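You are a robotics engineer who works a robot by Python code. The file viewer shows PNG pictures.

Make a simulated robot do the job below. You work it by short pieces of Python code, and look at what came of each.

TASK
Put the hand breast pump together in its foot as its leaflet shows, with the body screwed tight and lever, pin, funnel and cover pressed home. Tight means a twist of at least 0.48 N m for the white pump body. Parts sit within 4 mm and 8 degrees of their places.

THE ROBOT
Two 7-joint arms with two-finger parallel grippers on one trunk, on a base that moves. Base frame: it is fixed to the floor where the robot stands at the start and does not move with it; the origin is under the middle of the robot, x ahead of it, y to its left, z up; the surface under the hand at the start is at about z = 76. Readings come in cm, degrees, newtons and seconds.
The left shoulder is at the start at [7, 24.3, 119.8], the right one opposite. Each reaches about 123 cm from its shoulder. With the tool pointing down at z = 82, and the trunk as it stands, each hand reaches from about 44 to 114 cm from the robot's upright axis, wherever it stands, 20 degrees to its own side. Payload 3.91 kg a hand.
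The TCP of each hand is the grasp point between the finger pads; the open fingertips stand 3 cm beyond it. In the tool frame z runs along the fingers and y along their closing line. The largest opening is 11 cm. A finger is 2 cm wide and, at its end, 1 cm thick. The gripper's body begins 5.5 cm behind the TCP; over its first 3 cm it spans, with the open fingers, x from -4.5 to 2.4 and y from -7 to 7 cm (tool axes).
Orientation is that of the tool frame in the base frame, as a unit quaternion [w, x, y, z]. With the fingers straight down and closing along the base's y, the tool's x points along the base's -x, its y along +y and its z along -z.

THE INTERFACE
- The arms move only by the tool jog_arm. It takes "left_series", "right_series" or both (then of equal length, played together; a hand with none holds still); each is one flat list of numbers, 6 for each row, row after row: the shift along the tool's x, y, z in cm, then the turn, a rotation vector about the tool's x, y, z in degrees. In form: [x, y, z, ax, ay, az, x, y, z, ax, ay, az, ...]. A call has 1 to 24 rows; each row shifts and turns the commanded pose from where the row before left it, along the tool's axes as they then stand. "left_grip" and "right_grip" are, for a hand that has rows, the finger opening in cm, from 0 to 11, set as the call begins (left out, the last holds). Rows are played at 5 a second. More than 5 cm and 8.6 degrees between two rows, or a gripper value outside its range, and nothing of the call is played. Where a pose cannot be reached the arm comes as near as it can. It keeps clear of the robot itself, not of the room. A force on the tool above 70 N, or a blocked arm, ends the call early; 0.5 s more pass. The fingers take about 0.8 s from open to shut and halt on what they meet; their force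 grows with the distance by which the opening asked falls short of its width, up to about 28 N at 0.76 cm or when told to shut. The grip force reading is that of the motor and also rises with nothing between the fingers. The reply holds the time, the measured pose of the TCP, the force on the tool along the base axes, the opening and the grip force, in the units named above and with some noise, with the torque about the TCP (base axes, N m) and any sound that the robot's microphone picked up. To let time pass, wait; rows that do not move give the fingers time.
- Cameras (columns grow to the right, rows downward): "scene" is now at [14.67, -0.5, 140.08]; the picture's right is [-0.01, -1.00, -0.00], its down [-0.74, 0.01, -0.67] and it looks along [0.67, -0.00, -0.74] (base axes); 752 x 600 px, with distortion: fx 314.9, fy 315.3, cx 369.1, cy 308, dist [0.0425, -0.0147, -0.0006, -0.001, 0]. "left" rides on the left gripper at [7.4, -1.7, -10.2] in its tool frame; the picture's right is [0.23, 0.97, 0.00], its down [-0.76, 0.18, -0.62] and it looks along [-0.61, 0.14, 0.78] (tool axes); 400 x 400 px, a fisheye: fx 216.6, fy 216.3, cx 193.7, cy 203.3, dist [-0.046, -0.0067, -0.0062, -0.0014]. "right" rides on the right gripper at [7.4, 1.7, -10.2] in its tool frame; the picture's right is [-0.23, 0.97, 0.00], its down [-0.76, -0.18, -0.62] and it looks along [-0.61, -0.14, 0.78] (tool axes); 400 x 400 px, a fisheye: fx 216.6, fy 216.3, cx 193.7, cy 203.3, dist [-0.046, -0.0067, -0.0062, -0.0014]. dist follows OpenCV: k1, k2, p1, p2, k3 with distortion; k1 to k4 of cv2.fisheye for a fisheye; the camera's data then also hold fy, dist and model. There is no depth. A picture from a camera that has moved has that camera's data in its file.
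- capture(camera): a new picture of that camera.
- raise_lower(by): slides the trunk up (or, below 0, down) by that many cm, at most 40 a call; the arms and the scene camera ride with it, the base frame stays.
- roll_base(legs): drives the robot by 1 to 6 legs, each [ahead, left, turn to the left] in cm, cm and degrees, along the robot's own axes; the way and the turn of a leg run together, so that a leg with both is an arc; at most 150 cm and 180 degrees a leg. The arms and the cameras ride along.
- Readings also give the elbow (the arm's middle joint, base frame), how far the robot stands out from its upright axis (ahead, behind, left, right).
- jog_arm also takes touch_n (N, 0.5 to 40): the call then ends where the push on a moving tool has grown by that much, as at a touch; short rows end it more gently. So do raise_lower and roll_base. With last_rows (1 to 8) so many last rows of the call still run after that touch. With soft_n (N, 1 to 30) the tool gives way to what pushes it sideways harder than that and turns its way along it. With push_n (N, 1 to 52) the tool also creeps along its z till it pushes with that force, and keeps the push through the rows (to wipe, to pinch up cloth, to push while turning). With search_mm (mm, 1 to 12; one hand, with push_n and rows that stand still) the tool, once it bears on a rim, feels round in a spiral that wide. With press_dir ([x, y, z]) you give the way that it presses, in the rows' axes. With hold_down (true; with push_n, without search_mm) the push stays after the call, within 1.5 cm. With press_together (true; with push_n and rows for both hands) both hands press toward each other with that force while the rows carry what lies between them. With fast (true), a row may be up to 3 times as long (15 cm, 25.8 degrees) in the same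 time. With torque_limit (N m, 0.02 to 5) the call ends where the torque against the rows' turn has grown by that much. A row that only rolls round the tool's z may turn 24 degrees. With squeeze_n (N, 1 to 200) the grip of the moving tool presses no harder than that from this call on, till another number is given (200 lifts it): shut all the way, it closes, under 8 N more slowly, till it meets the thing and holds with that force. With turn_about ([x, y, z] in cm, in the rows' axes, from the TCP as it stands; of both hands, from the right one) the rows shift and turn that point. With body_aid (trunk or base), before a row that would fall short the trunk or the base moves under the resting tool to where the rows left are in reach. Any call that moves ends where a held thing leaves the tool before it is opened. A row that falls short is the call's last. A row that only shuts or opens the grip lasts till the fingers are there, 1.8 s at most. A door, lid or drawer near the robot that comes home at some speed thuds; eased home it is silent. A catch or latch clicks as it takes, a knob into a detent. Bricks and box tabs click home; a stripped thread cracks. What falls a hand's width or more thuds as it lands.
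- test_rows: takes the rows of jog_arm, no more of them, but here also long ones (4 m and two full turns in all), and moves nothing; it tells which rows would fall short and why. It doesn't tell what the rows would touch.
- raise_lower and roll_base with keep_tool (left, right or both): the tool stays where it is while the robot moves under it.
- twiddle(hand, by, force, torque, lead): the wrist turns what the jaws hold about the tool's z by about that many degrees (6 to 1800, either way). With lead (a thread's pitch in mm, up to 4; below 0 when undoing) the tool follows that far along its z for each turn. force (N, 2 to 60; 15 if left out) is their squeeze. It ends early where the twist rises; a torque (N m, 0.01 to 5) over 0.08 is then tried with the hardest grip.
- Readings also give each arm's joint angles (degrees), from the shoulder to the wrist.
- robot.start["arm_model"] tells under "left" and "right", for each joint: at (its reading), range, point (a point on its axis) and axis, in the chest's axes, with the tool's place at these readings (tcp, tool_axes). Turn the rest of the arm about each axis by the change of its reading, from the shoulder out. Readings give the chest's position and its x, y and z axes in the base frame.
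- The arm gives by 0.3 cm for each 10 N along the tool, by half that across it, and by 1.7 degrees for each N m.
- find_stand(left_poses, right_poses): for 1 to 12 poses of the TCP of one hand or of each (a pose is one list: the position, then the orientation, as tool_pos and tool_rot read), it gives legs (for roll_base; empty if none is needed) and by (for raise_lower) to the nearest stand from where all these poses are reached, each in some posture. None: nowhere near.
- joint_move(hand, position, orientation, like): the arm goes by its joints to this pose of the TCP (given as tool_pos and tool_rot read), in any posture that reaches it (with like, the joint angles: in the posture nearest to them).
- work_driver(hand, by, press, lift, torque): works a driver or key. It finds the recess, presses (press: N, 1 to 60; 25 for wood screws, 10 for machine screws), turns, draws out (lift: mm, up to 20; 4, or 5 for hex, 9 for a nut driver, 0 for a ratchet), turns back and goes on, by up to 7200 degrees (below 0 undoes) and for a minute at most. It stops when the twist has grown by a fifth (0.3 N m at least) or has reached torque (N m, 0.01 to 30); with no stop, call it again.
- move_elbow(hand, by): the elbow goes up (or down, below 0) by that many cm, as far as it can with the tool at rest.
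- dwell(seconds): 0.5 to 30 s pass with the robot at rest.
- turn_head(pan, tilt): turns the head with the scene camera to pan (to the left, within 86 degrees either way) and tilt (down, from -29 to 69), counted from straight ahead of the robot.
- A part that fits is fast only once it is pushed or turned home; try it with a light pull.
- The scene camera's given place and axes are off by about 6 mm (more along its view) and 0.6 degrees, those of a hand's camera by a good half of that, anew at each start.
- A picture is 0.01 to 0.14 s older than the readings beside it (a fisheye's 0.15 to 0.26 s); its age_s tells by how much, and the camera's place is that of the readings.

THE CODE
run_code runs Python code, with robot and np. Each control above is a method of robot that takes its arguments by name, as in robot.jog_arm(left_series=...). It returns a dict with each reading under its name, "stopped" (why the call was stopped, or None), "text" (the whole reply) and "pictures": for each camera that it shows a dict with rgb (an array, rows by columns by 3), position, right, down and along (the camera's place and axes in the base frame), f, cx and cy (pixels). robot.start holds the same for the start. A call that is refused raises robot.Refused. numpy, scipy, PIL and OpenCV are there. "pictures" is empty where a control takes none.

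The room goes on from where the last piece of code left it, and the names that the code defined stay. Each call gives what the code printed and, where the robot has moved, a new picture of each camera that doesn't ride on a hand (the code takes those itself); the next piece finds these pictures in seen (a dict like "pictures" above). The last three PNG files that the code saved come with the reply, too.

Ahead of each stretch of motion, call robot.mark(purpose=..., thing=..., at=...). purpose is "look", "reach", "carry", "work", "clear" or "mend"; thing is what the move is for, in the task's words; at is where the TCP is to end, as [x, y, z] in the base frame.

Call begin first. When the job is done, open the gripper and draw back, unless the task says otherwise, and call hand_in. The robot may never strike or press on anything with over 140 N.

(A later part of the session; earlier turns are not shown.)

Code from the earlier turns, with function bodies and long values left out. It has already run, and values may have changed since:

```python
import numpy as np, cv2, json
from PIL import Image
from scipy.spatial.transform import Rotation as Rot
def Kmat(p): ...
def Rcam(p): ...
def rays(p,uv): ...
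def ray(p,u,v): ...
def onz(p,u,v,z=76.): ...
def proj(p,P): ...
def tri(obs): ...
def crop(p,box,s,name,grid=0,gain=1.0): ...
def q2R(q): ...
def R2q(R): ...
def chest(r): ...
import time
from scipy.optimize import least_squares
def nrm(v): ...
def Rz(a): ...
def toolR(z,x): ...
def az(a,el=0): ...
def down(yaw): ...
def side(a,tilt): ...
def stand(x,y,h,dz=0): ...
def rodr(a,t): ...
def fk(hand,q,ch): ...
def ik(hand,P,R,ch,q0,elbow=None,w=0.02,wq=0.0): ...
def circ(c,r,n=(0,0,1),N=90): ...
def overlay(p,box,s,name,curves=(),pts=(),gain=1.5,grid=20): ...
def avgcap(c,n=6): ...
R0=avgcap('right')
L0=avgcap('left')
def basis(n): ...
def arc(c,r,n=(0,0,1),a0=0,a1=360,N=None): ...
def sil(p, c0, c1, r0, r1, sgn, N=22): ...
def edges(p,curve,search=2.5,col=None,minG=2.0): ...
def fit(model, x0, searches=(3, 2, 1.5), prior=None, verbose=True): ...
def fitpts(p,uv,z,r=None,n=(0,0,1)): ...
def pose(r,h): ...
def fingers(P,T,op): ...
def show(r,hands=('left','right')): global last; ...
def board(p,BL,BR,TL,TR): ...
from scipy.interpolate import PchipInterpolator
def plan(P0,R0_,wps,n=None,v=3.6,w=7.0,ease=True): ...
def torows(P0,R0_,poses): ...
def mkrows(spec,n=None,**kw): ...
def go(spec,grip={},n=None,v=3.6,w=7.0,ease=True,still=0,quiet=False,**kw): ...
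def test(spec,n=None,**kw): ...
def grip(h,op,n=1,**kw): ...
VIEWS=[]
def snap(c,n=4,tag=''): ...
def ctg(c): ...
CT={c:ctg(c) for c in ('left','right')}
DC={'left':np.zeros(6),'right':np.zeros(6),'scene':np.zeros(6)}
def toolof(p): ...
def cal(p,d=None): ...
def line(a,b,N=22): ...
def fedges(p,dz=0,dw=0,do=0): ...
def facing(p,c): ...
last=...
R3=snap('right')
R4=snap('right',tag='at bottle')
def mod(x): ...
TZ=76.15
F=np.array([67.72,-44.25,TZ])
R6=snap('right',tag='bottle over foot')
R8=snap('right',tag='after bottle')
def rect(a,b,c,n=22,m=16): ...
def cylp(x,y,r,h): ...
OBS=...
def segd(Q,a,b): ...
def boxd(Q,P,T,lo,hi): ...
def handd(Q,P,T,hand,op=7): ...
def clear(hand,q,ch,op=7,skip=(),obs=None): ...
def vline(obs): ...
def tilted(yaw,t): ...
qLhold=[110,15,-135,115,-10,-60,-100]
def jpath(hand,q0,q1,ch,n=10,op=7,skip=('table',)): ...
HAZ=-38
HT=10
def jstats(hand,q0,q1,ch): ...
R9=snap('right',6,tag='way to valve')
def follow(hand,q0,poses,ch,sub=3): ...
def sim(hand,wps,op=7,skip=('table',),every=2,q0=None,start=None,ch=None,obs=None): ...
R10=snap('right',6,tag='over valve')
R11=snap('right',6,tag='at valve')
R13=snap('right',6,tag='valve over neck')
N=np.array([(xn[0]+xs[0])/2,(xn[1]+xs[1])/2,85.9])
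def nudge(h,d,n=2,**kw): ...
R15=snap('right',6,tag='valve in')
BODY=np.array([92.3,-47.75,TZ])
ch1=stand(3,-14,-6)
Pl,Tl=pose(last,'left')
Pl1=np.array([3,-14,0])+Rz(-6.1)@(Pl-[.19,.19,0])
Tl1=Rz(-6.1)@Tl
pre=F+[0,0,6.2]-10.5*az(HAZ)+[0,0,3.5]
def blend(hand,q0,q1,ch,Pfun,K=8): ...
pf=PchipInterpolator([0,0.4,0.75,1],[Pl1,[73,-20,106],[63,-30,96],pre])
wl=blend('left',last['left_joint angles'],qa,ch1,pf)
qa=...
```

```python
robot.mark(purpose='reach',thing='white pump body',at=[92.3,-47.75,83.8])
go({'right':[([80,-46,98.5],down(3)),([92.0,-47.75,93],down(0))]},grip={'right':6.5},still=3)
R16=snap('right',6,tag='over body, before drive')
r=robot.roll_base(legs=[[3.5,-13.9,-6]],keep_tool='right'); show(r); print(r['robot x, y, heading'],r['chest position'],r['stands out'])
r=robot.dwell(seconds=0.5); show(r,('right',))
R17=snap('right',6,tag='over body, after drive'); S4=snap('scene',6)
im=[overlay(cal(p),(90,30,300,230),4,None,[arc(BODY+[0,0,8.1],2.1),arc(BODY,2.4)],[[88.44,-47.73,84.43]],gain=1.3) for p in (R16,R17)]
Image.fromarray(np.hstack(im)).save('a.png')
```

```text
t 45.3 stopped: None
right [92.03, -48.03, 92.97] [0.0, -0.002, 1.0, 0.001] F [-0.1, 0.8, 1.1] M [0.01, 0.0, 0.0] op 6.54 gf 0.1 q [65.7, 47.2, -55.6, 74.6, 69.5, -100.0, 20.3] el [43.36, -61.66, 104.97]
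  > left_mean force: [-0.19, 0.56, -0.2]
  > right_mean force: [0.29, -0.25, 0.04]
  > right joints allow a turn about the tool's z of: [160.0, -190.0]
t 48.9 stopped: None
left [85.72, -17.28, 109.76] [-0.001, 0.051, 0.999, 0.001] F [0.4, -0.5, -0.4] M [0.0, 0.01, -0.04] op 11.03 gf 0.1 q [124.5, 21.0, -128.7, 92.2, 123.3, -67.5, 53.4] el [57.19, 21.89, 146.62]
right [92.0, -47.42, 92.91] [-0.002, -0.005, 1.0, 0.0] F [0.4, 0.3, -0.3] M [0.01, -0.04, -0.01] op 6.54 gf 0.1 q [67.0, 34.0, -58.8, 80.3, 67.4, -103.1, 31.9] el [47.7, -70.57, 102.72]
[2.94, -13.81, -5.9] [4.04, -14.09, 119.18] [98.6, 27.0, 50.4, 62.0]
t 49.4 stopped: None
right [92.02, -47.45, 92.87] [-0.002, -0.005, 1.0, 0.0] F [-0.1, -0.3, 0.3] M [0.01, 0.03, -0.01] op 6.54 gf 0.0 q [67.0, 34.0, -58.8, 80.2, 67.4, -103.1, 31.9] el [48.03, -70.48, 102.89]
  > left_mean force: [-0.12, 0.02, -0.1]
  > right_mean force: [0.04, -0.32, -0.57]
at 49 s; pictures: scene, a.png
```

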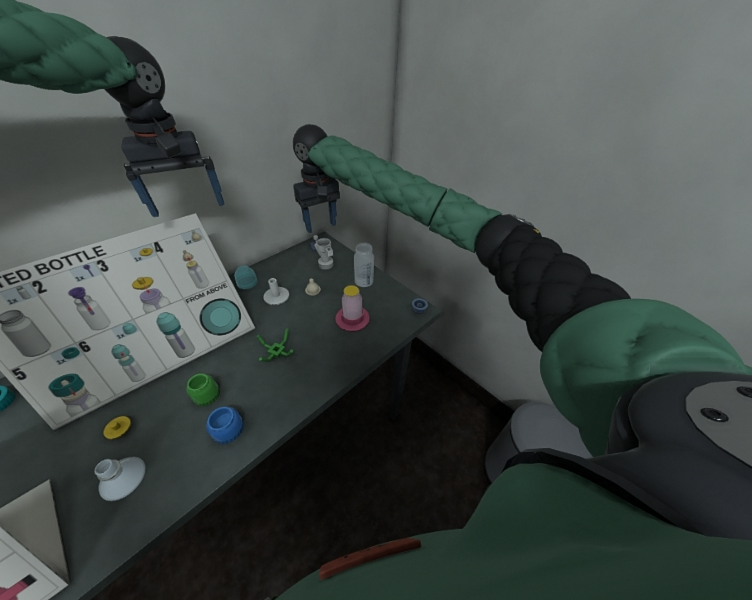

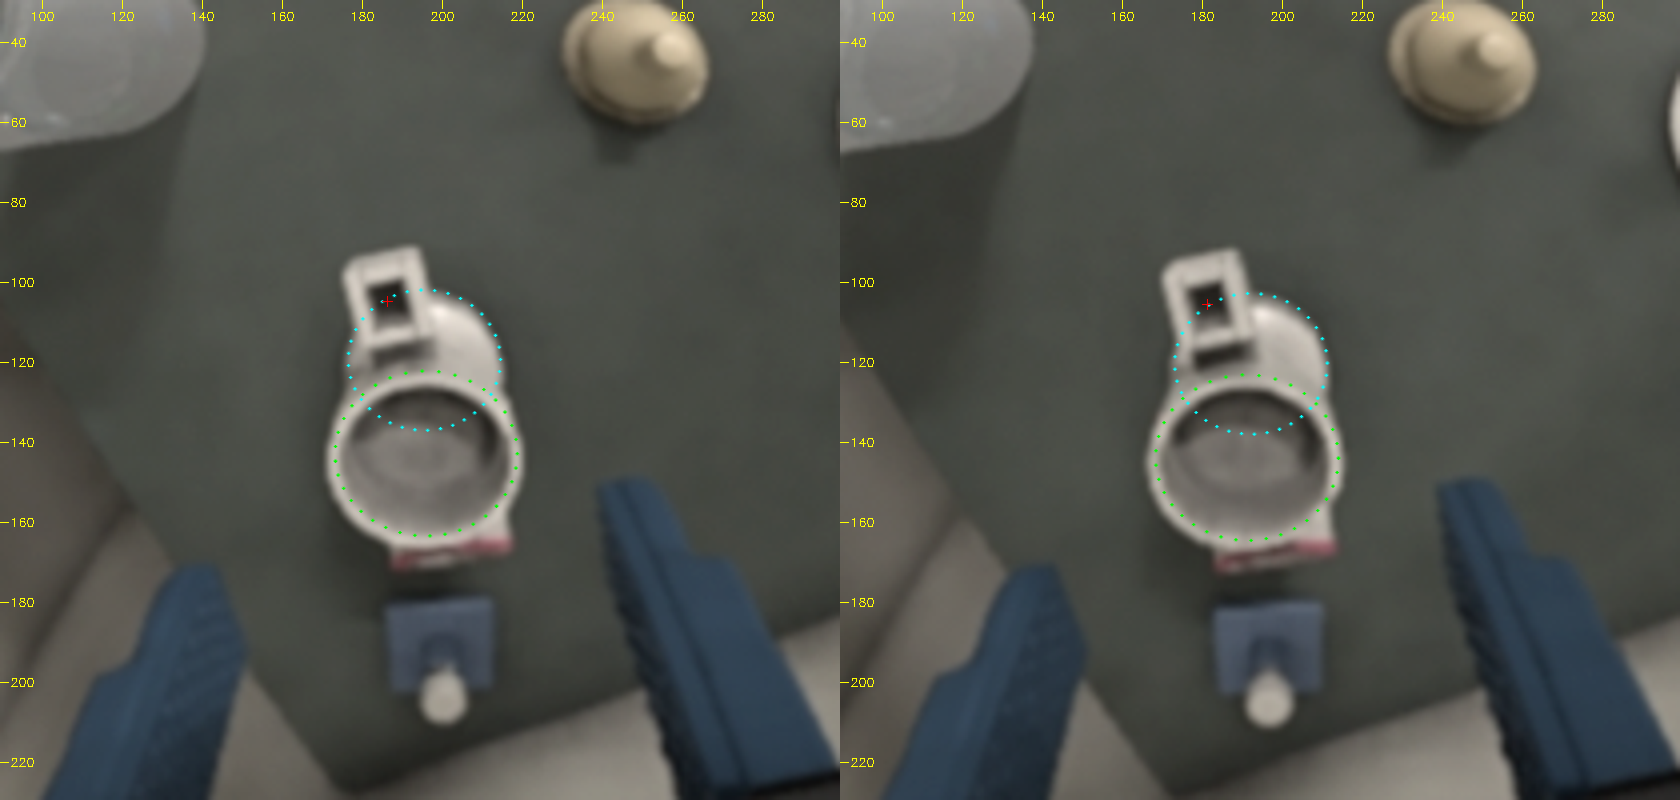

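```python
ch1=chest(last); Pl1,Tl1=pose(last,'left')
F=np.array([67.75,-44.2,TZ]); HOLDZ=82.0
pre=np.array([F[0],F[1],HOLDZ])-9.0*az(HAZ,-HT-4)+[0,0,1]
qa,ep,er,pts=ik('left',pre,side(HAZ,HT+2),ch1,qLhold,118)
pf=PchipInterpolator([0,0.4,0.75,1],[Pl1,[73,-20,106],[62,-31,95],pre])
wl=blend('left',last['left_joint angles'],qa,ch1,pf)
ps=plan(Pl1,Tl1,wl,v=4,w=7.8); print(len(ps))
rows=torows(Pl1,Tl1,ps)
big=torows(Pl1,Tl1,ps[1::2]+([ps[-1]] if len(ps)%2 else []))
print(robot.test_rows(left_series=big)['text'])
_=sim('left',wl,op=8,every=6)
```

```text
29
every row is in reach
   0 [ 85. -17. 110.] [ 124.   20. -129.   91.  123.  -68.   51.] err 0.0 el [ 58.  21. 146.] [(6.7, 'ventleaf', 'hand'), (9.8, 'backwall', 'hand')]
   6 [ 80. -18. 109.] [ 128.   16. -131.  102.  106.  -69.   32.] err 0.0 el [ 56.  17. 150.] [(9.3, 'ventleaf', 'hand'), (15.9, 'backwall', 'hand')]
   12 [ 74. -20. 106.] [ 132.   10. -134.  114.   88.  -67.   16.] err 0.0 el [ 55.  13. 153.] [(13.2, 'ventleaf', 'hand'), (20.3, 'spider', 'hand')]
   18 [ 67. -24. 102.] [ 133.    0. -136.  125.   66.  -66.    7.] err 0.0 el [ 53.   3. 154.] [(16.2, 'spider', 'hand'), (19.0, 'greenjar', 'hand')]
   24 [ 62. -31.  95.] [ 130.  -15. -142.  128.   38.  -70.    2.] err 0.0 el [ 52. -11. 150.] [(9.7, 'bottle', 'hand'), (10.0, 'spider', 'hand')]
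   30 [ 61. -38.  86.] [ 109.  -11. -144.  121.   -0.  -84.  -30.] err 0.0 el [ 62.  -7. 133.] [(4.1, 'bottle', 'hand'), (5.4, 'spider', 'hand')]
   31 [ 61. -39.  85.] [ 107.  -10. -145.  120.   -3.  -84.  -32.] err 0.0 el [ 62.  -7. 132.] [(4.2, 'bottle', 'hand'), (5.2, 'spider', 'hand')]
at 49 s; pictures: scene
```

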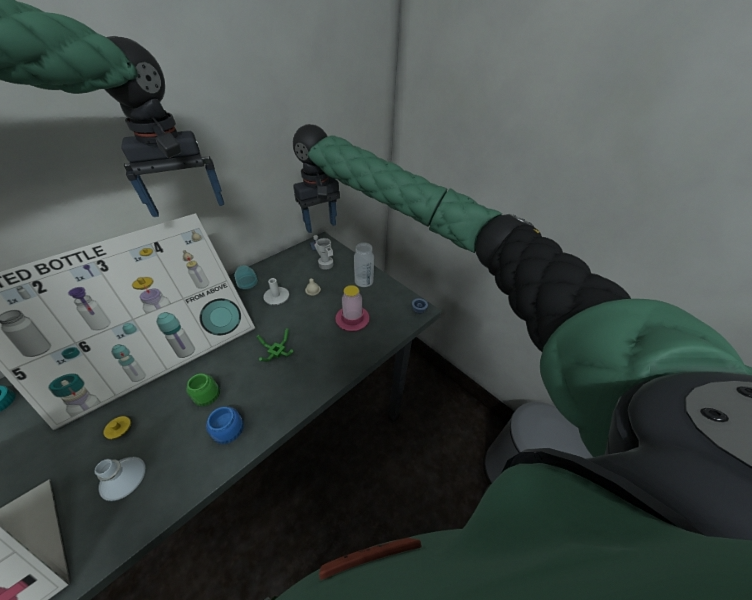

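```python
def play(h,ps,g=None,still=0,**kw):
    rows=torows(*pose(last,h),ps)+[0.]*6*still
    a={h+'_series':rows}
    if g is not None: a[h+'_grip']=g
    r=robot.jog_arm(**a,**kw); show(r,(h,)); return r
robot.mark(purpose='reach',thing='pink bottle (to hold it)',at=[66.8,-43.5,82.2])
r=play('left',ps[:22],8.0)
print(clear('left',last['left_joint angles'],chest(last),8))
L2=None
if not r['stopped'] and np.linalg.norm(pose(last,'left')[0]-ps[21][0])<1.0 and last['left_elbow'][2]>125:
    r=play('left',ps[22:],still=4)
    L2=snap('left',6,tag='before bottle'); c=cal(L2)
    print(clear('left',last['left_joint angles'],chest(last),8))
    _=overlay(c,(40,0,360,280),4,'a.png',[arc(N+[0,0,0.3],1.85),arc(F+[0,0,.3],4.54)]+fingers(*toolof(L2),L2['op']),gain=1.4)
```

```text
t 55.0 stopped: None
left [62.01, -30.34, 95.45] [0.148, 0.857, 0.121, 0.479] F [0.3, 0.4, -0.8] M [0.02, 0.01, 0.03] op 8.0 gf 0.1 q [124.0, -5.0, -135.1, 129.7, 39.5, -78.3, -5.3] el [56.91, -2.12, 147.06]
  > left joints allow a turn about the tool's z of: [40.0, -300.0]
[(11.4, 'spider', 'hand'), (12.1, 'bottle', 'hand'), (15.9, 'table', 'hand')]
t 57.7 stopped: None
left [61.05, -38.82, 85.24] [0.202, 0.737, -0.253, 0.594] F [0.0, 0.1, 0.1] M [0.05, 0.01, 0.01] op 8.0 gf 0.0 q [104.6, -5.4, -141.1, 121.3, -5.3, -84.7, -38.4] el [63.8, -3.1, 129.55]
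  > left_mean force: [-0.06, -0.07, 0.12]
  > right_mean force: [-0.02, -0.21, 0.12]
  > left joints allow a turn about the tool's z of: [140.0, -350.0]
[(4.9, 'bottle', 'hand'), (5.7, 'spider', 'hand'), (6.5, 'table', 'hand')]
at 58 s; pictures: scene, a.png
```

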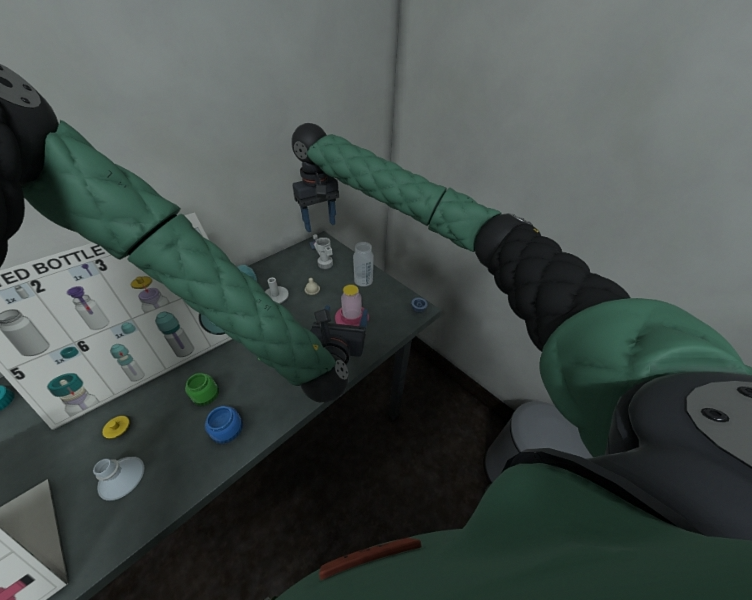

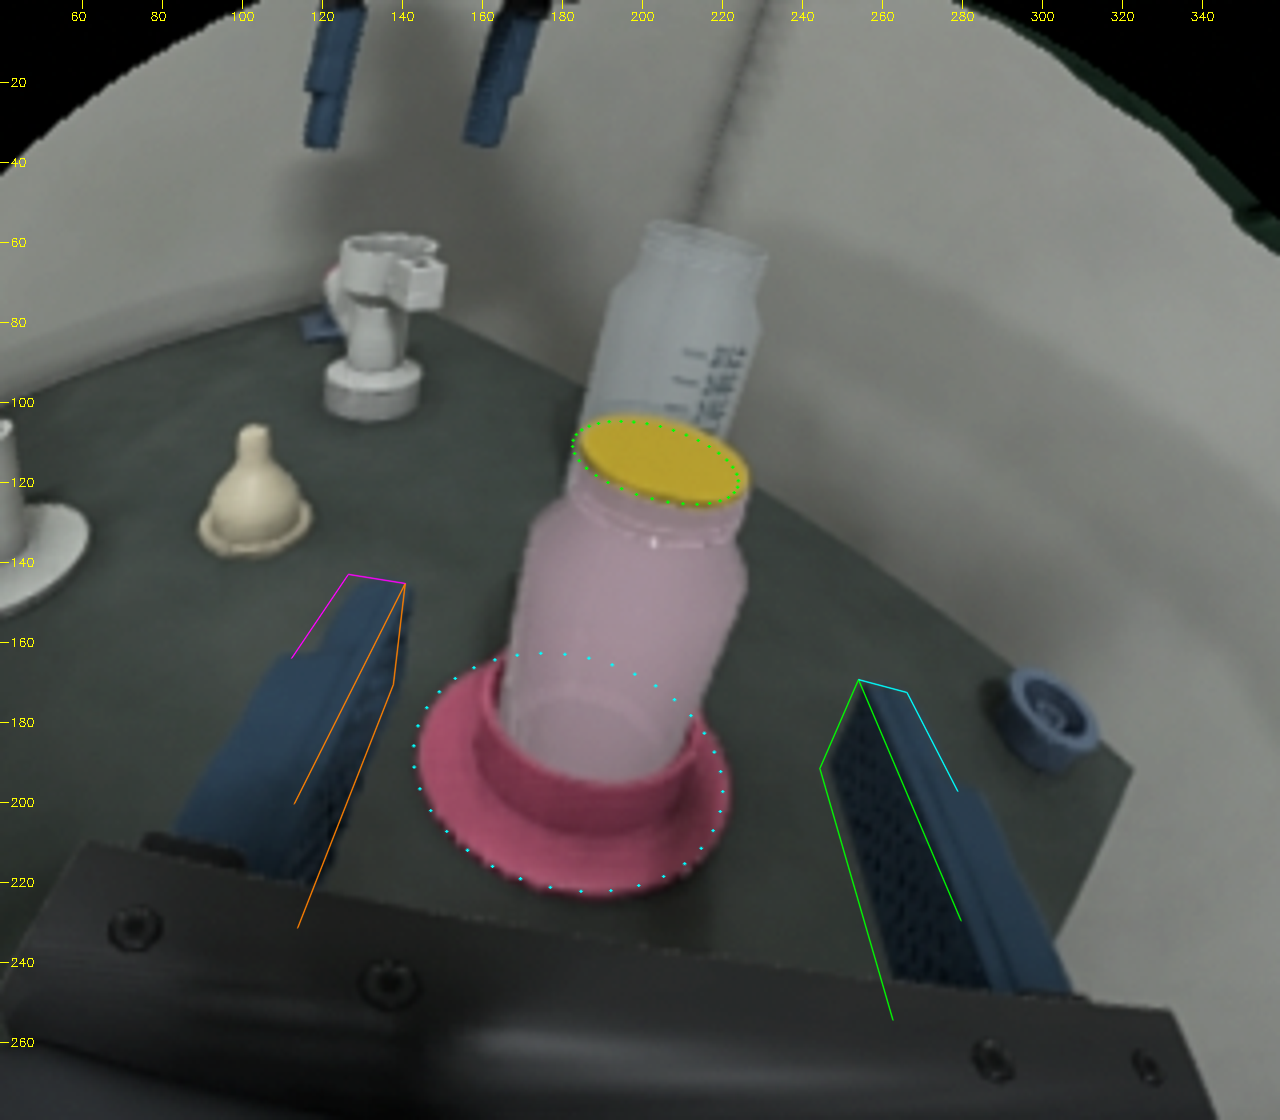

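```python
for p in VIEWS:
    if p['cam']!='scene':
        t=(p['position']-p['tool'][0])@p['tool'][1]; dR=np.degrees(Rot.from_matrix(CT[p['cam']][1].T@p['tool'][1].T@Rcam(p)).as_rotvec())
        print(p['cam'],p['tag'],t.round(2),dR.round(2),p['op'])
def ctg(c):
    vs=[p for p in VIEWS if p['cam']==c]
    t=np.mean([(p['position']-p['tool'][0])@p['tool'][1] for p in vs],0)
    R=Rot.from_matrix([p['tool'][1].T@Rcam(p) for p in vs]).mean().as_matrix()
    return t,R
print(ctg('right')[0],ctg('left')[0])
```

```text
right start [  7.38   1.79 -10.18] [ 0.03 -0.03 -0.08] 11.0
left start [  7.1   -1.82 -10.07] [ 0.  0. -0.] 11.03
right  [  7.33   1.88 -10.23] [-0.01 -0.03  0.12] 7.52
right at bottle [  7.36   1.74 -10.15] [ 0.11 -0.06  0.21] 7.52
right bottle held [  7.33   1.68 -10.06] [0.13 0.   0.11] 5.04
right bottle over foot [  7.28   1.79 -10.24] [ 0.1  -0.06  0.1 ] 5.04
right bottle in [  7.27   1.77 -10.19] [-0.02 -0.05  0.19] 5.04
right after bottle [  7.39   1.64 -10.29] [0.06 0.12 0.22] 7.04
right way to valve [  7.44   1.66 -10.3 ] [-0.01  0.14  0.07] 6.02
right over valve [  7.29   1.73 -10.2 ] [ 0.04 -0.06  0.21] 5.63
right at valve [  7.37   1.77 -10.21] [ 0.04 -0.03  0.27] 5.63
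right valve held [  7.27   1.65 -10.21] [0.03 0.17 0.13] 3.62
right valve over neck [  7.17   1.63 -10.16] [0.03 0.04 0.13] 3.62
right valve at neck [  7.16   1.69 -10.21] [-0.03 -0.16  0.05] 3.62
right valve in [  7.39   1.67 -10.29] [-0.07  0.07  0.01] 5.63
right over body, before drive [  7.35   1.82 -10.09] [0.04 0.   0.08] 6.54
right over body, after drive [  7.26   1.71 -10.08] [ 0.07 -0.05  0.15] 6.54
left before bottle [  7.31  -1.82 -10.16] [-0.12  0.06  0.07] 8.0
[  7.31550085   1.72674358 -10.19261307] [  7.20551444  -1.82002837 -10.11577498]
at 58 s; pictures: none, as the robot has not moved
```

```python
tR,RR=ctg('right'); M=np.diag([1,-1,1]); RL=M@RR@np.diag([-1,1,1])
print((np.degrees(Rot.from_matrix(RL.T@ctg('left')[1]).as_rotvec())).round(2))
CT={'right':(np.array([7.35,1.72,-10.19]),RR),'left':(np.array([7.35,-1.72,-10.19]),RL)}
names=dict(dR=slice(0,6),dL=slice(6,12))
def gmod(x):
    o=[]; dR=x[0:6]; dL=x[6:12]; Fo=x[12:16]; Di=x[16:20]; Va=x[20:24]; Cu=x[24:28]; do=x[28]; V0=x[29:33]
    C=lambda p: cal(p,dR if p['cam']=='right' else dL)
    for p in (R0,R3,R8,R16): o+=[(C(p),c) for k,c in enumerate(fedges(p,do=do)) if k not in (2,5) and not (p is R8 and k<3) and not (p is R16 and k==0)]
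    for p in (L0,): o+=[(C(p),c) for k,c in enumerate(fedges(p,do=do)) if k not in (2,5)]
    o+=[(C(L2),c) for k,c in enumerate(fedges(L2,do=do)) if k not in (2,5)]
    for p,w in ((R0,150),(R3,140),(R4,100),(R6,110),(R8,120),(R13,110),(R15,115),(L2,100)):
        a=facing(p,Fo); o+=[(C(p),arc(Fo[:3],Fo[3],a0=a-w,a1=a+w))]
    for p in (R0,R3,R4): o+=[(C(p),arc(Di[:3],Di[3]))]
    for p in (R15,L2): a=facing(p,Va); o+=[(C(p),arc(Va[:3],Va[3],a0=a+70,a1=a+290),[1,1,-2])]
    for p in (R9,R16,R17): o+=[(C(p),arc(Cu[:3],Cu[3],a0=a0,a1=a0+70)) for a0 in ((-125,) if p is R9 else (-125,55))]
    for p in (R9,R10,R11): a=facing(p,V0); o+=[(C(p),arc(V0[:3],V0[3],a0=a+(70 if p is not R9 else 70),a1=a+(290 if p is not R9 else 190)),[1,1,-2])]
    return o
x0=np.r_[DC['right'],[-0.2,0,0.1,0,0,0],67.72,-44.2,76.45,4.54,61.56,-62.08,77.82,2.23,67.85,-44.25,86.2,1.87,92.3,-47.78,84.3,2.27,0.05,99.92,-36.24,77.55,1.87]
xg=fit(gmod,x0,searches=(2.5,1.8,1.2,1.0),prior=lambda x:np.r_[x[:3]/0.15,x[3:6]/0.12,x[6:9]/0.15,x[9:12]/0.12,x[28]/0.05,(x[23]-x[32])/0.005],verbose=False)
print('dR',xg[:6].round(2),'dL',xg[6:12].round(2),'\nfoot',xg[12:16].round(2),'diaph',xg[16:20].round(2),'valve',xg[20:24].round(2),'cup',xg[24:28].round(2),'do',xg[28].round(2),'v0',xg[29:33].round(2))
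res=[]
for m in gmod(xg):
    e,n,ok=edges(m[0],m[1],1.5,m[2] if len(m)>2 else None); d=((proj(m[0],m[1])-e)*n).sum(1)[ok]; res.append((m[0]['cam'][0]+':'+m[0].get('tag',''),round(float(np.sqrt((d**2).mean())),2) if len(d) else None))
print(res)
```

```text
[ 0.13  0.06 -0.06]
Traceback (most recent call last):
  File "code41", line 20, in <module>
    xg=fit(gmod,x0,searches=(2.5,1.8,1.2,1.0),prior=lambda x:np.r_[x[:3]/0.15,x[3:6]/0.12,x[6:9]/0.15,x[9:12]/0.12,x[28]/0.05,(x[23]-x[32])/0.005],verbose=False)
  File "code6", line 32, in fit
    s=least_squares(f,x,loss='soft_l1',f_scale=0.3,diff_step=None); x=s.x
  File "code6", line 29, in f
    r=[((proj(m[0],m[1])-e)*n).sum(1)[ok] for m,(e,n,ok) in zip(model(x),E)]
         ~~~~~~~~~~~~~~~^~
ValueError: operands could not be broadcast together with shapes (43,2) (44,2)
at 58 s; pictures: none, as the robot has not moved
```

```python
def arc(c,r,n=(0,0,1),a0=0,a1=360,N=None):
    a,b=basis(n); w_=round(abs(a1-a0),3); N=N or max(22,int(w_/5)); t=np.radians(np.linspace(a0,a1,N,endpoint=(w_<360)))
    return np.array(c,float)+r*(np.outer(np.cos(t),a)+np.outer(np.sin(t),b))
def fit(model,x0,searches=(3,2,1.5),prior=None,verbose=True):
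    x=np.array(x0,float)
    for se in searches:
        E=[edges(m[0],m[1],se,m[2] if len(m)>2 else None) for m in model(x)]
        def f(x):
            r=[((proj(m[0],m[1])-e)*n).sum(1)[ok] for m,(e,n,ok) in zip(model(x),E)]
            if prior is not None: r.append(np.tile(np.array(prior(x),float).ravel()/10,100))
            return np.concatenate(r)
        s=least_squares(f,x,loss='soft_l1',f_scale=0.3,max_nfev=25,x_scale='jac'); x=s.x
    nn=sum(int(e[2].sum()) for e in E)
    if verbose: print('fit',x.round(2),'rms',np.sqrt(np.mean(s.fun[:nn]**2)).round(2),'n',[int(e[2].sum()) for e in E])
    return x
t0=time.time()
xg=fit(gmod,x0,searches=(2.5,1.8,1.2,1.0),prior=lambda x:np.r_[x[:3]/0.15,x[3:6]/0.12,x[6:9]/0.15,x[9:12]/0.12,x[28]/0.05,(x[23]-x[32])/0.005],verbose=False)
print('dR',xg[:6].round(2),'dL',xg[6:12].round(2),'\nfoot',xg[12:16].round(2),'diaph',xg[16:20].round(2),'valve',xg[20:24].round(2),'cup',xg[24:28].round(2),'do',xg[28].round(2),'v0',xg[29:33].round(2),time.time()-t0)
res=[]
for m in gmod(xg):
    e,n,ok=edges(m[0],m[1],1.5,m[2] if len(m)>2 else None); d=((proj(m[0],m[1])-e)*n).sum(1)[ok]; res.append((m[0]['cam'][0]+':'+m[0].get('tag',''),round(float(np.sqrt((d**2).mean())),2) if len(d) else None))
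print(res)
c=cal(L2,xg[6:12])
_=overlay(c,(90,40,340,260),5,'a.png',[arc(xg[20:23],xg[23]),arc(xg[12:15],xg[15]),arc(xg[24:27],xg[27]),arc(xg[16:19],xg[19]),arc([xg[24],xg[25],TZ],2.4)]+fedges(L2),gain=1.4)
```

```text
dR [ 0.11 -0.08  0.29  0.13 -0.01 -0.24] dL [-0.3   0.12 -0.03  0.09 -0.08 -0.03] 
foot [ 67.81 -44.09  76.29   4.59] diaph [ 61.6  -61.85  78.22   2.18] valve [ 67.87 -44.11  86.24   1.9 ] cup [ 92.3  -47.7   84.78   2.2 ] do 0.05 v0 [100.08 -36.17  77.28   1.9 ] 19.238983631134033
[('r:start', 0.13), ('r:start', 0.09), ('r:start', 0.18), ('r:start', 0.31), ('r:', 0.24), ('r:', 0.32), ('r:', 0.29), ('r:', 0.13), ('r:after bottle', 0.46), ('r:after bottle', 0.27), ('r:over body, before drive', 0.32), ('r:over body, before drive', 0.36), ('r:over body, before drive', 0.27), ('l:start', 0.14), ('l:start', 0.23), ('l:start', 0.12), ('l:start', 0.43), ('l:before bottle', 0.44), ('l:before bottle', 0.47), ('l:before bottle', 0.24), ('l:before bottle', 0.12), ('r:start', 0.3), ('r:', 0.65), ('r:at bottle', 0.11), ('r:bottle over foot', 0.13), ('r:after bottle', 0.54), ('r:valve over neck', 0.59), ('r:valve in', 0.11), ('l:before bottle', 0.41), ('r:start', 0.15), ('r:', 0.48), ('r:at bottle', 0.25), ('r:valve in', 0.31), ('l:before bottle', 0.28), ('r:way to valve', 0.22), ('r:over body, before drive', 0.17), ('r:over body, before drive', 0.37), ('r:over body, after drive', 0.17), ('r:over body, after drive', 0.31), ('r:way to valve', 0.1), ('r:over valve', 0.9), ('r:at valve', 0.3)]
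at 58 s; pictures: a.png
```

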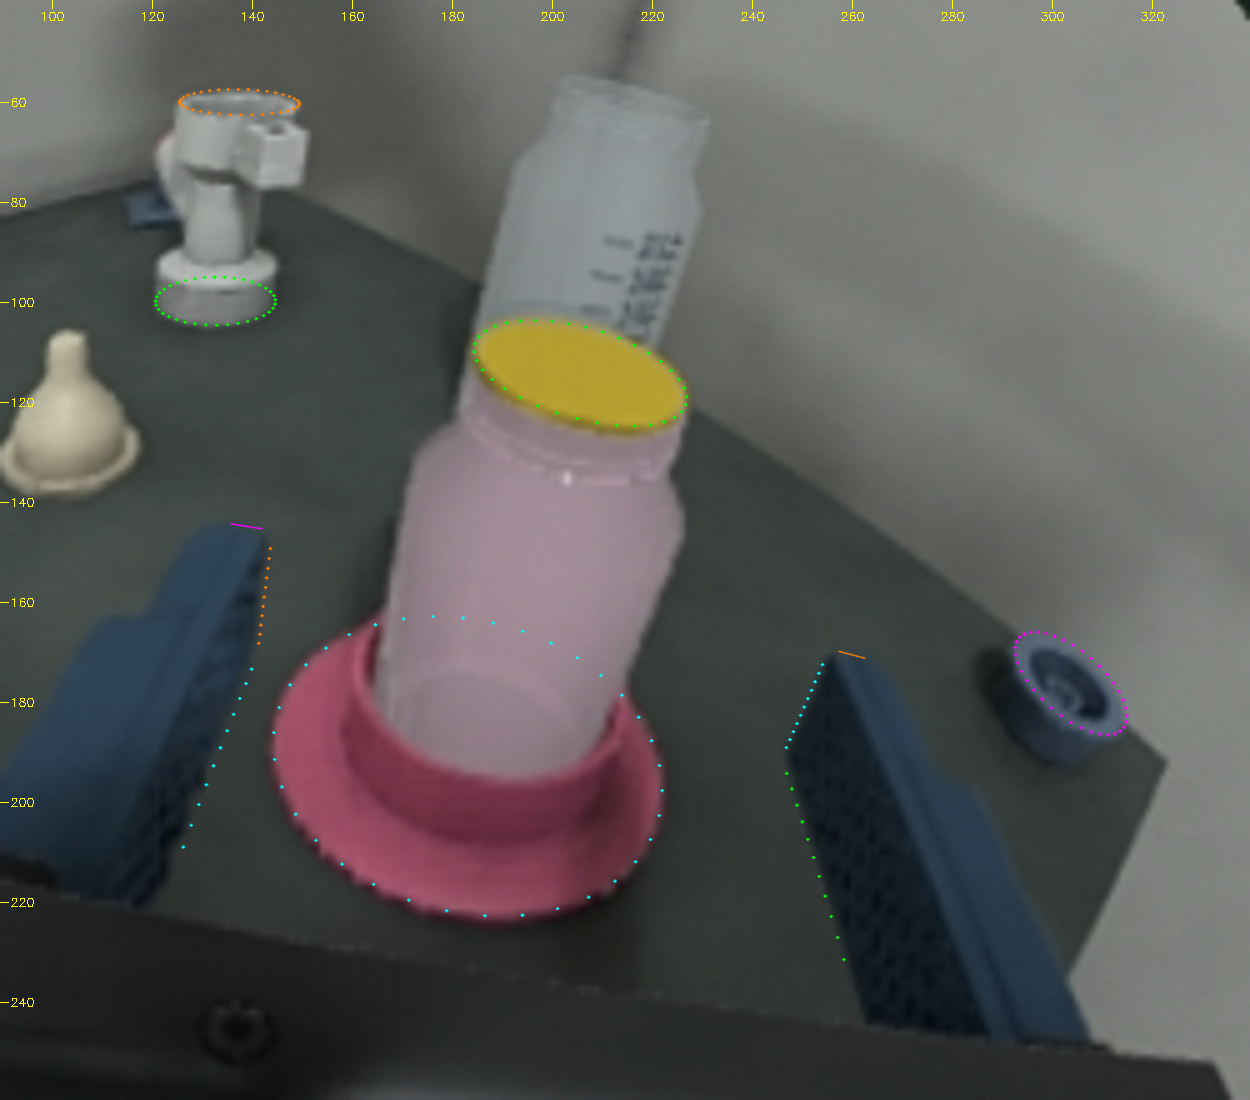

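```python
DC['right']=xg[:6].copy(); DC['left']=xg[6:12].copy()
F=np.array([67.81,-44.09,TZ]); N=np.array([67.87,-44.11,86.24]); BODY=np.array([92.3,-47.72,TZ])
def offs(p): return p['tool'][0]-toolof(p)[0]
print('offsets',offs(L2).round(2),offs(R17).round(2))
RH=side(HAZ,HT); hold=np.array([67.85,-44.1,81.8])-1.2*RH[:,2]
go({'left':[(hold-3.5*RH[:,2]+offs(L2)*0.5,RH),(hold+offs(L2)*0.5,RH)]},v=2.2,still=3)
L3=snap('left',6,tag='round bottle'); c=cal(L3); P,T=toolof(L3)
print('bottle axis in left tool',(T.T@(np.array([67.85,-44.1,81.8])-P)).round(2))
_=overlay(c,(90,40,340,260),4,'a.png',[arc(N,1.9),arc(F+[0,0,.15],4.59)],gain=1.4)
```

```text
offsets [-0.07 -0.04  0.03] [-0.08  0.02  0.11]
t 59.6 stopped: None
left [66.77, -43.43, 82.07] [0.211, 0.723, -0.249, 0.609] F [-0.6, 0.3, -0.3] M [-0.07, 0.04, 0.0] op 8.0 gf 0.0 q [89.7, 3.7, -129.9, 110.0, -15.0, -76.3, -54.2] el [66.16, 4.81, 116.68]
  > left_mean force: [0.59, -0.29, -0.22]
  > right_mean force: [-0.03, -0.05, 0.33]
  > left joints allow a turn about the tool's z of: [140.0, -290.0]
bottle axis in left tool [ 0.1  -0.19  1.28]
at 60 s; pictures: scene, a.png
```

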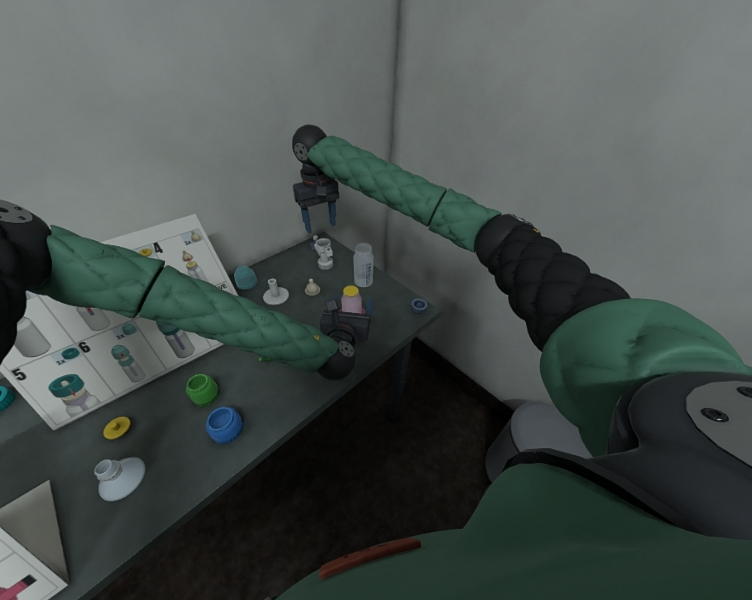

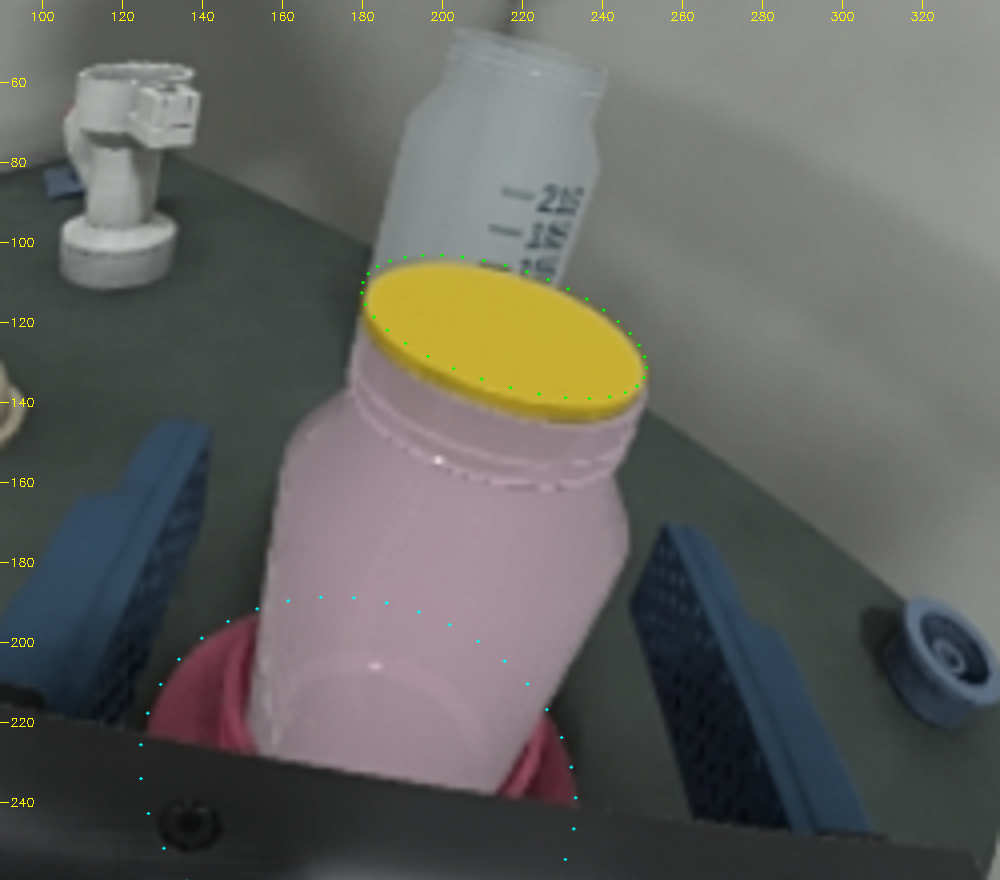

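```python
Pl,Tl=pose(last,'left'); Pr,Tr=pose(last,'right')
rr=torows(Pr,Tr,plan(Pr,Tr,[(np.array([92.3,-47.72,88])+offs(R17)*0.5,down(0)),(np.array([92.3,-47.72,84.0])+offs(R17)*0.5,None)],n=6))+[0.]*18
ll=[0,-0.16,0,0,0,0]+[0.]*48
robot.mark(purpose='reach',thing='white pump body',at=[92.3,-47.72,84.0])
r=robot.jog_arm(left_series=ll,right_series=rr,left_grip=0,right_grip=6.5,squeeze_n=200); show(r)
R18=snap('right',6,tag='round cup'); L4=snap('left',6,tag='bottle held')
c=cal(R18); P,T=toolof(R18)
xc=fit(lambda x:[(c,arc([x[0],x[1],x[2]],2.2,a0=a0,a1=a0+80)) for a0 in (-130,50)]+[(cal(p),arc([x[0],x[1],x[2]],2.2,a0=a0,a1=a0+70)) for p in (R16,R17) for a0 in (-125,55)],[92.3,-47.7,84.7])
print('cup in tool',(T.T@(xc-P)).round(2))
a=overlay(c,(110,90,290,260),5,None,[arc(xc,2.2)],gain=1.3,grid=10)
b=overlay(cal(L4),(110,90,290,260),5,None,[arc(N,1.9)],gain=1.3,grid=10)
Image.fromarray(np.hstack([a,b])).save('a.png')
```

```text
t 61.5 stopped: None
left [66.87, -43.3, 81.97] [0.21, 0.722, -0.25, 0.61] F [-0.7, -0.1, 0.6] M [-0.02, 0.01, 0.0] op 4.95 gf 28.2 q [88.2, 4.9, -128.6, 109.8, -16.1, -75.9, -56.0] el [66.05, 5.71, 115.8]
right [92.37, -47.74, 84.04] [0.001, 0.0, 1.0, 0.0] F [0.3, 0.1, -0.7] M [0.01, 0.02, -0.04] op 6.54 gf 0.1 q [62.2, 33.2, -60.1, 77.4, 63.8, -96.9, 30.5] el [47.09, -69.67, 99.36]
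  > left_mean force: [-0.22, -0.07, 0.22]
  > right_mean force: [0.47, -0.15, -0.09]
  > left joints allow a turn about the tool's z of: [140.0, -290.0]
  > right joints allow a turn about the tool's z of: [160.0, -200.0]
fit [ 92.4  -47.71  84.53] rms 0.35 n [22, 22, 22, 18, 22, 18]
cup in tool [-0.05 -0.   -0.56]
at 62 s; pictures: scene, a.png
```

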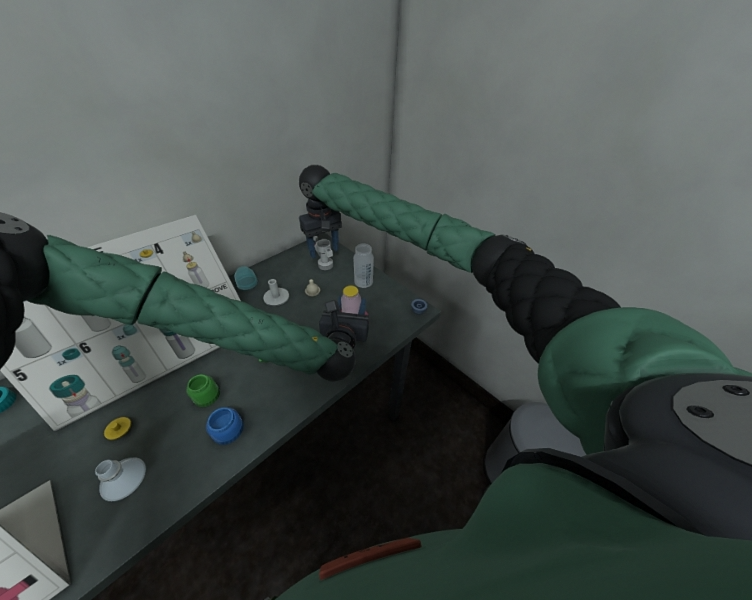

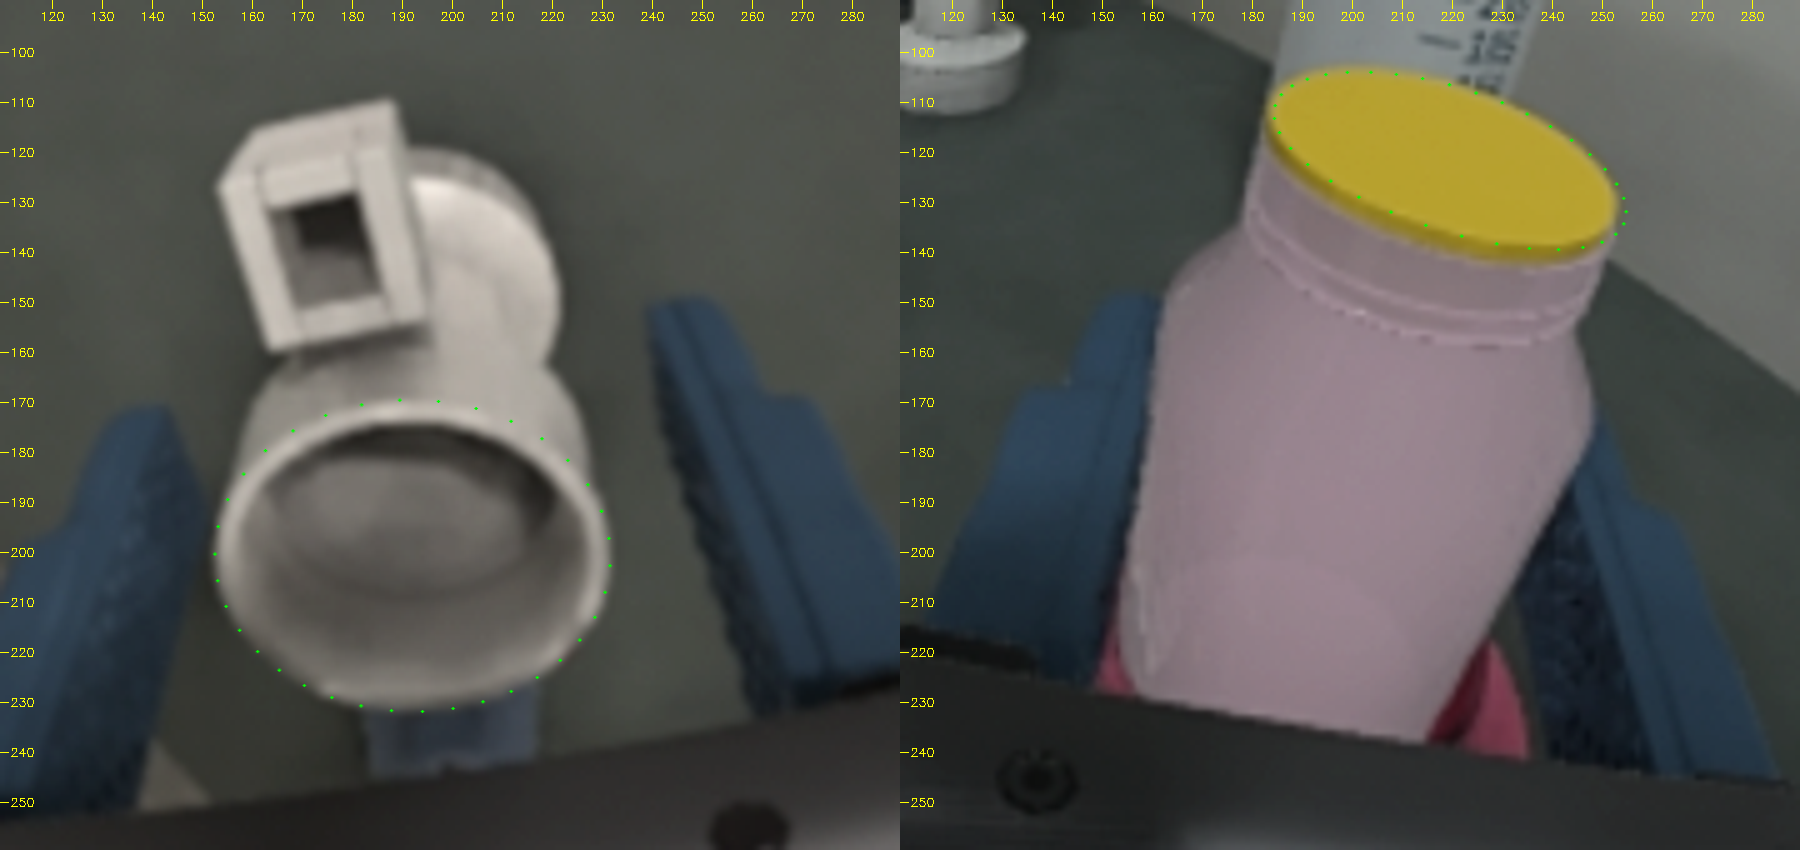

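```python
grip('right',0,squeeze_n=200)
R19=snap('right',6,tag='body held'); L5=snap('left',6,tag='body held far')
c=cal(R19); P,T=toolof(R19)
for zt in (84.4,84.55):
    print(zt,[(T.T@(onz(cal(R18),u,v,zt)-toolof(R18)[0])).round(2)[:2].tolist() for u,v in [(153.5,126),(189.5,119),(194.5,153.5),(163,160),(162.5,131),(181,127.5),(186,148.5),(169,152)]])
xc=fit(lambda x:[(c,arc([x[0],x[1],84.55],x[2],a0=a0,a1=a0+50)) for a0 in (-25,)]+[(c,arc([x[0],x[1],84.55],x[3],a0=110,a1=250))],[92.4,-47.71,2.2,1.95],prior=lambda x:[(x[2]-2.2)/0.01],searches=(1.5,1.2))
print('cup in tool',(T.T@(np.r_[xc[:2],84.55]-P)).round(2))
YAW0=200
wp=[([92.3,-47.7,89],down(3)),([87,-46.5,96],down(55)),([78,-45,97.5],down(125)),([69.5,-44.3,97],down(185)),([N[0],N[1],95.3],down(YAW0))]
OBS.pop('body',None)
_=sim('right',wp,op=4.4,every=4)
test({'right':wp},w=9)
```

```text
t 62.8 stopped: None
right [92.38, -47.75, 84.06] [0.0, 0.0, 1.0, 0.001] F [-0.7, -0.8, -0.5] M [-0.03, 0.0, -0.01] op 4.34 gf 28.1 q [62.2, 33.2, -60.0, 77.2, 64.0, -97.1, 30.3] el [47.09, -69.67, 99.36]
  > left_mean force: [0.14, -0.05, 0.02]
  > right_mean force: [-0.2, 0.15, -0.01]
  > right joints allow a turn about the tool's z of: [160.0, -200.0]
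84.4 [[4.71, -0.69], [4.62, 0.99], [2.86, 0.81], [2.88, -0.77], [4.35, -0.35], [4.31, 0.52], [3.21, 0.48], [3.22, -0.36]]
84.55 [[4.75, -0.65], [4.66, 1.0], [2.93, 0.83], [2.94, -0.73], [4.4, -0.32], [4.35, 0.54], [3.27, 0.5], [3.29, -0.33]]
fit [ 92.5  -47.75   2.2    1.95] rms 0.25 n [17, 13]
cup in tool [-0.11 -0.02 -0.49]
   0 [ 92. -48.  86.] [ 63.  33. -60.  76.  64. -97.  28.] err 0.0 el [ 47. -69. 100.] [(5.7, 'teat', 'hand'), (6.8, 'clearbottle', 'hand')]
   4 [ 91. -47.  93.] [  67.   35.  -61.   80.   69. -102.   10.] err 0.0 el [ 48. -71. 103.] [(9.7, 'teat', 'hand'), (9.8, 'clearbottle', 'hand')]
   8 [ 88. -47.  96.] [  69.   38.  -62.   87.   72. -103.  -13.] err 0.0 el [ 46. -73. 105.] [(8.6, 'clearbottle', 'hand'), (11.9, 'teat', 'hand')]
   12 [ 84. -46.  97.] [  69.   41.  -64.   92.   74. -103.  -36.] err 0.0 el [ 45. -75. 106.] [(7.5, 'clearbottle', 'hand'), (12.9, 'bottle', 'hand')]
   16 [ 81. -45.  97.] [  70.   43.  -65.   98.   77. -102.  -59.] err 0.0 el [ 43. -77. 107.] [(7.1, 'clearbottle', 'hand'), (10.7, 'bottle', 'hand')]
   20 [ 77. -45.  97.] [  70.   46.  -66.  104.   78. -102.  -83.] err 0.0 el [ 41. -79. 107.] [(7.2, 'clearbottle', 'hand'), (9.4, 'bottle', 'hand')]
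   24 [ 73. -45.  97.] [  70.   49.  -67.  109.   80. -101. -106.] err 0.0 el [ 39. -80. 108.] [(8.1, 'clearbottle', 'hand'), (8.6, 'bottle', 'hand')]
   28 [ 70. -44.  97.] [  69.   52.  -68.  115.   80. -100. -130.] err 0.0 el [ 38. -82. 108.] [(8.0, 'bottle', 'hand'), (9.5, 'clearbottle', 'hand')]
   31 [ 68. -44.  95.] [  68.   53.  -70.  117.   80.  -98. -145.] err 0.0 el [ 36. -83. 108.] [(6.3, 'bottle', 'hand'), (10.0, 'clearbottle', 'hand')]
25 rows; every row is in reach
at 63 s; pictures: scene
```

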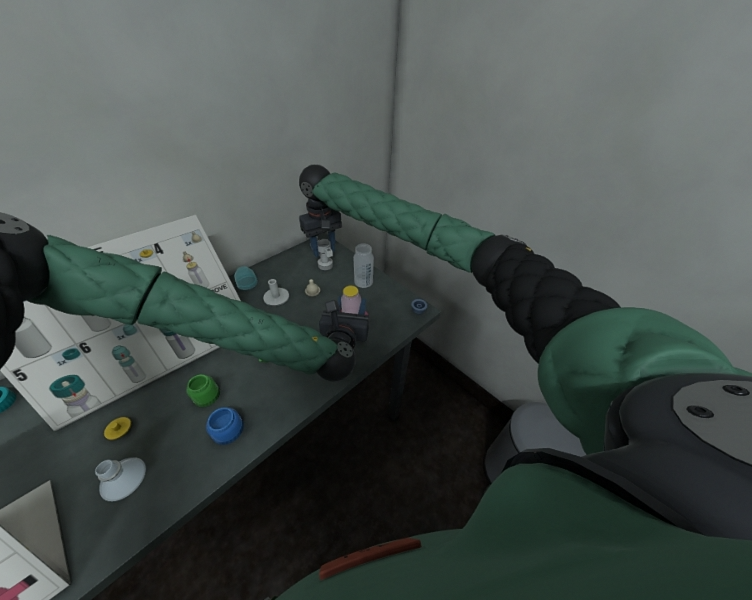

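```python
robot.mark(purpose='carry',thing='white pump body',at=[67.87,-44.11,93.5])
wp=[([92.3,-47.7,86],down(4)),([91,-47.4,93],down(35)),([80,-45,97.3],down(115)),([70,-44.3,97],down(180)),([N[0],N[1],95.2],down(YAW0))]
go({'right':wp},w=7.6,still=4)
R20=snap('right',6,tag='body over neck'); L6=snap('left',6,tag='body over neck')
P,T=toolof(R20); print(P.round(2),offs(R20).round(2),clear('right',last['right_joint angles'],chest(last),4.4))
cb=P+T@[-0.08,-0.01,84.04-TZ]
a=overlay(cal(L6),(120,0,320,200),5,None,[arc(N,1.9),arc(cb,2.4),arc(cb+[0,0,1.6],2.4)],gain=1.5,grid=10)
b=overlay(cal(R20),(110,60,290,260),5,None,[arc(N,1.9),arc(cb,2.4),arc(F+[0,0,.15],4.59)],gain=1.3,grid=10)
Image.fromarray(np.hstack([a,b])).save('a.png')
```

```text
t 68.0 stopped: None
right [70.84, -44.24, 97.04] [0.0, 0.999, -0.047, 0.001] F [-0.2, 0.5, 0.1] M [-0.02, 0.02, 0.0] op 4.34 gf 27.9 q [70.4, 50.9, -68.6, 114.5, 80.5, -100.2, -120.1] el [38.06, -81.82, 108.49]
  > right joints allow a turn about the tool's z of: [290.0, -50.0]
t 69.7 stopped: None
right [67.86, -44.09, 95.18] [0.0, 0.985, 0.17, -0.001] F [0.1, -0.9, 0.6] M [0.0, -0.02, 0.0] op 4.34 gf 28.0 q [69.1, 52.8, -69.9, 118.2, 80.0, -98.5, -143.2] el [36.41, -82.66, 108.41]
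  > left_mean force: [-0.26, 0.06, 0.1]
  > right_mean force: [-0.04, 0.3, -0.65]
  > right joints allow a turn about the tool's z of: [320.0, -20.0]
[ 67.87 -44.01  95.16] [-0.01 -0.08  0.02] [(7.0, 'bottle', 'hand'), (11.2, 'clearbottle', 'hand'), (13.9, 'rightwall', 'upper')]
at 70 s; pictures: scene, a.png
```

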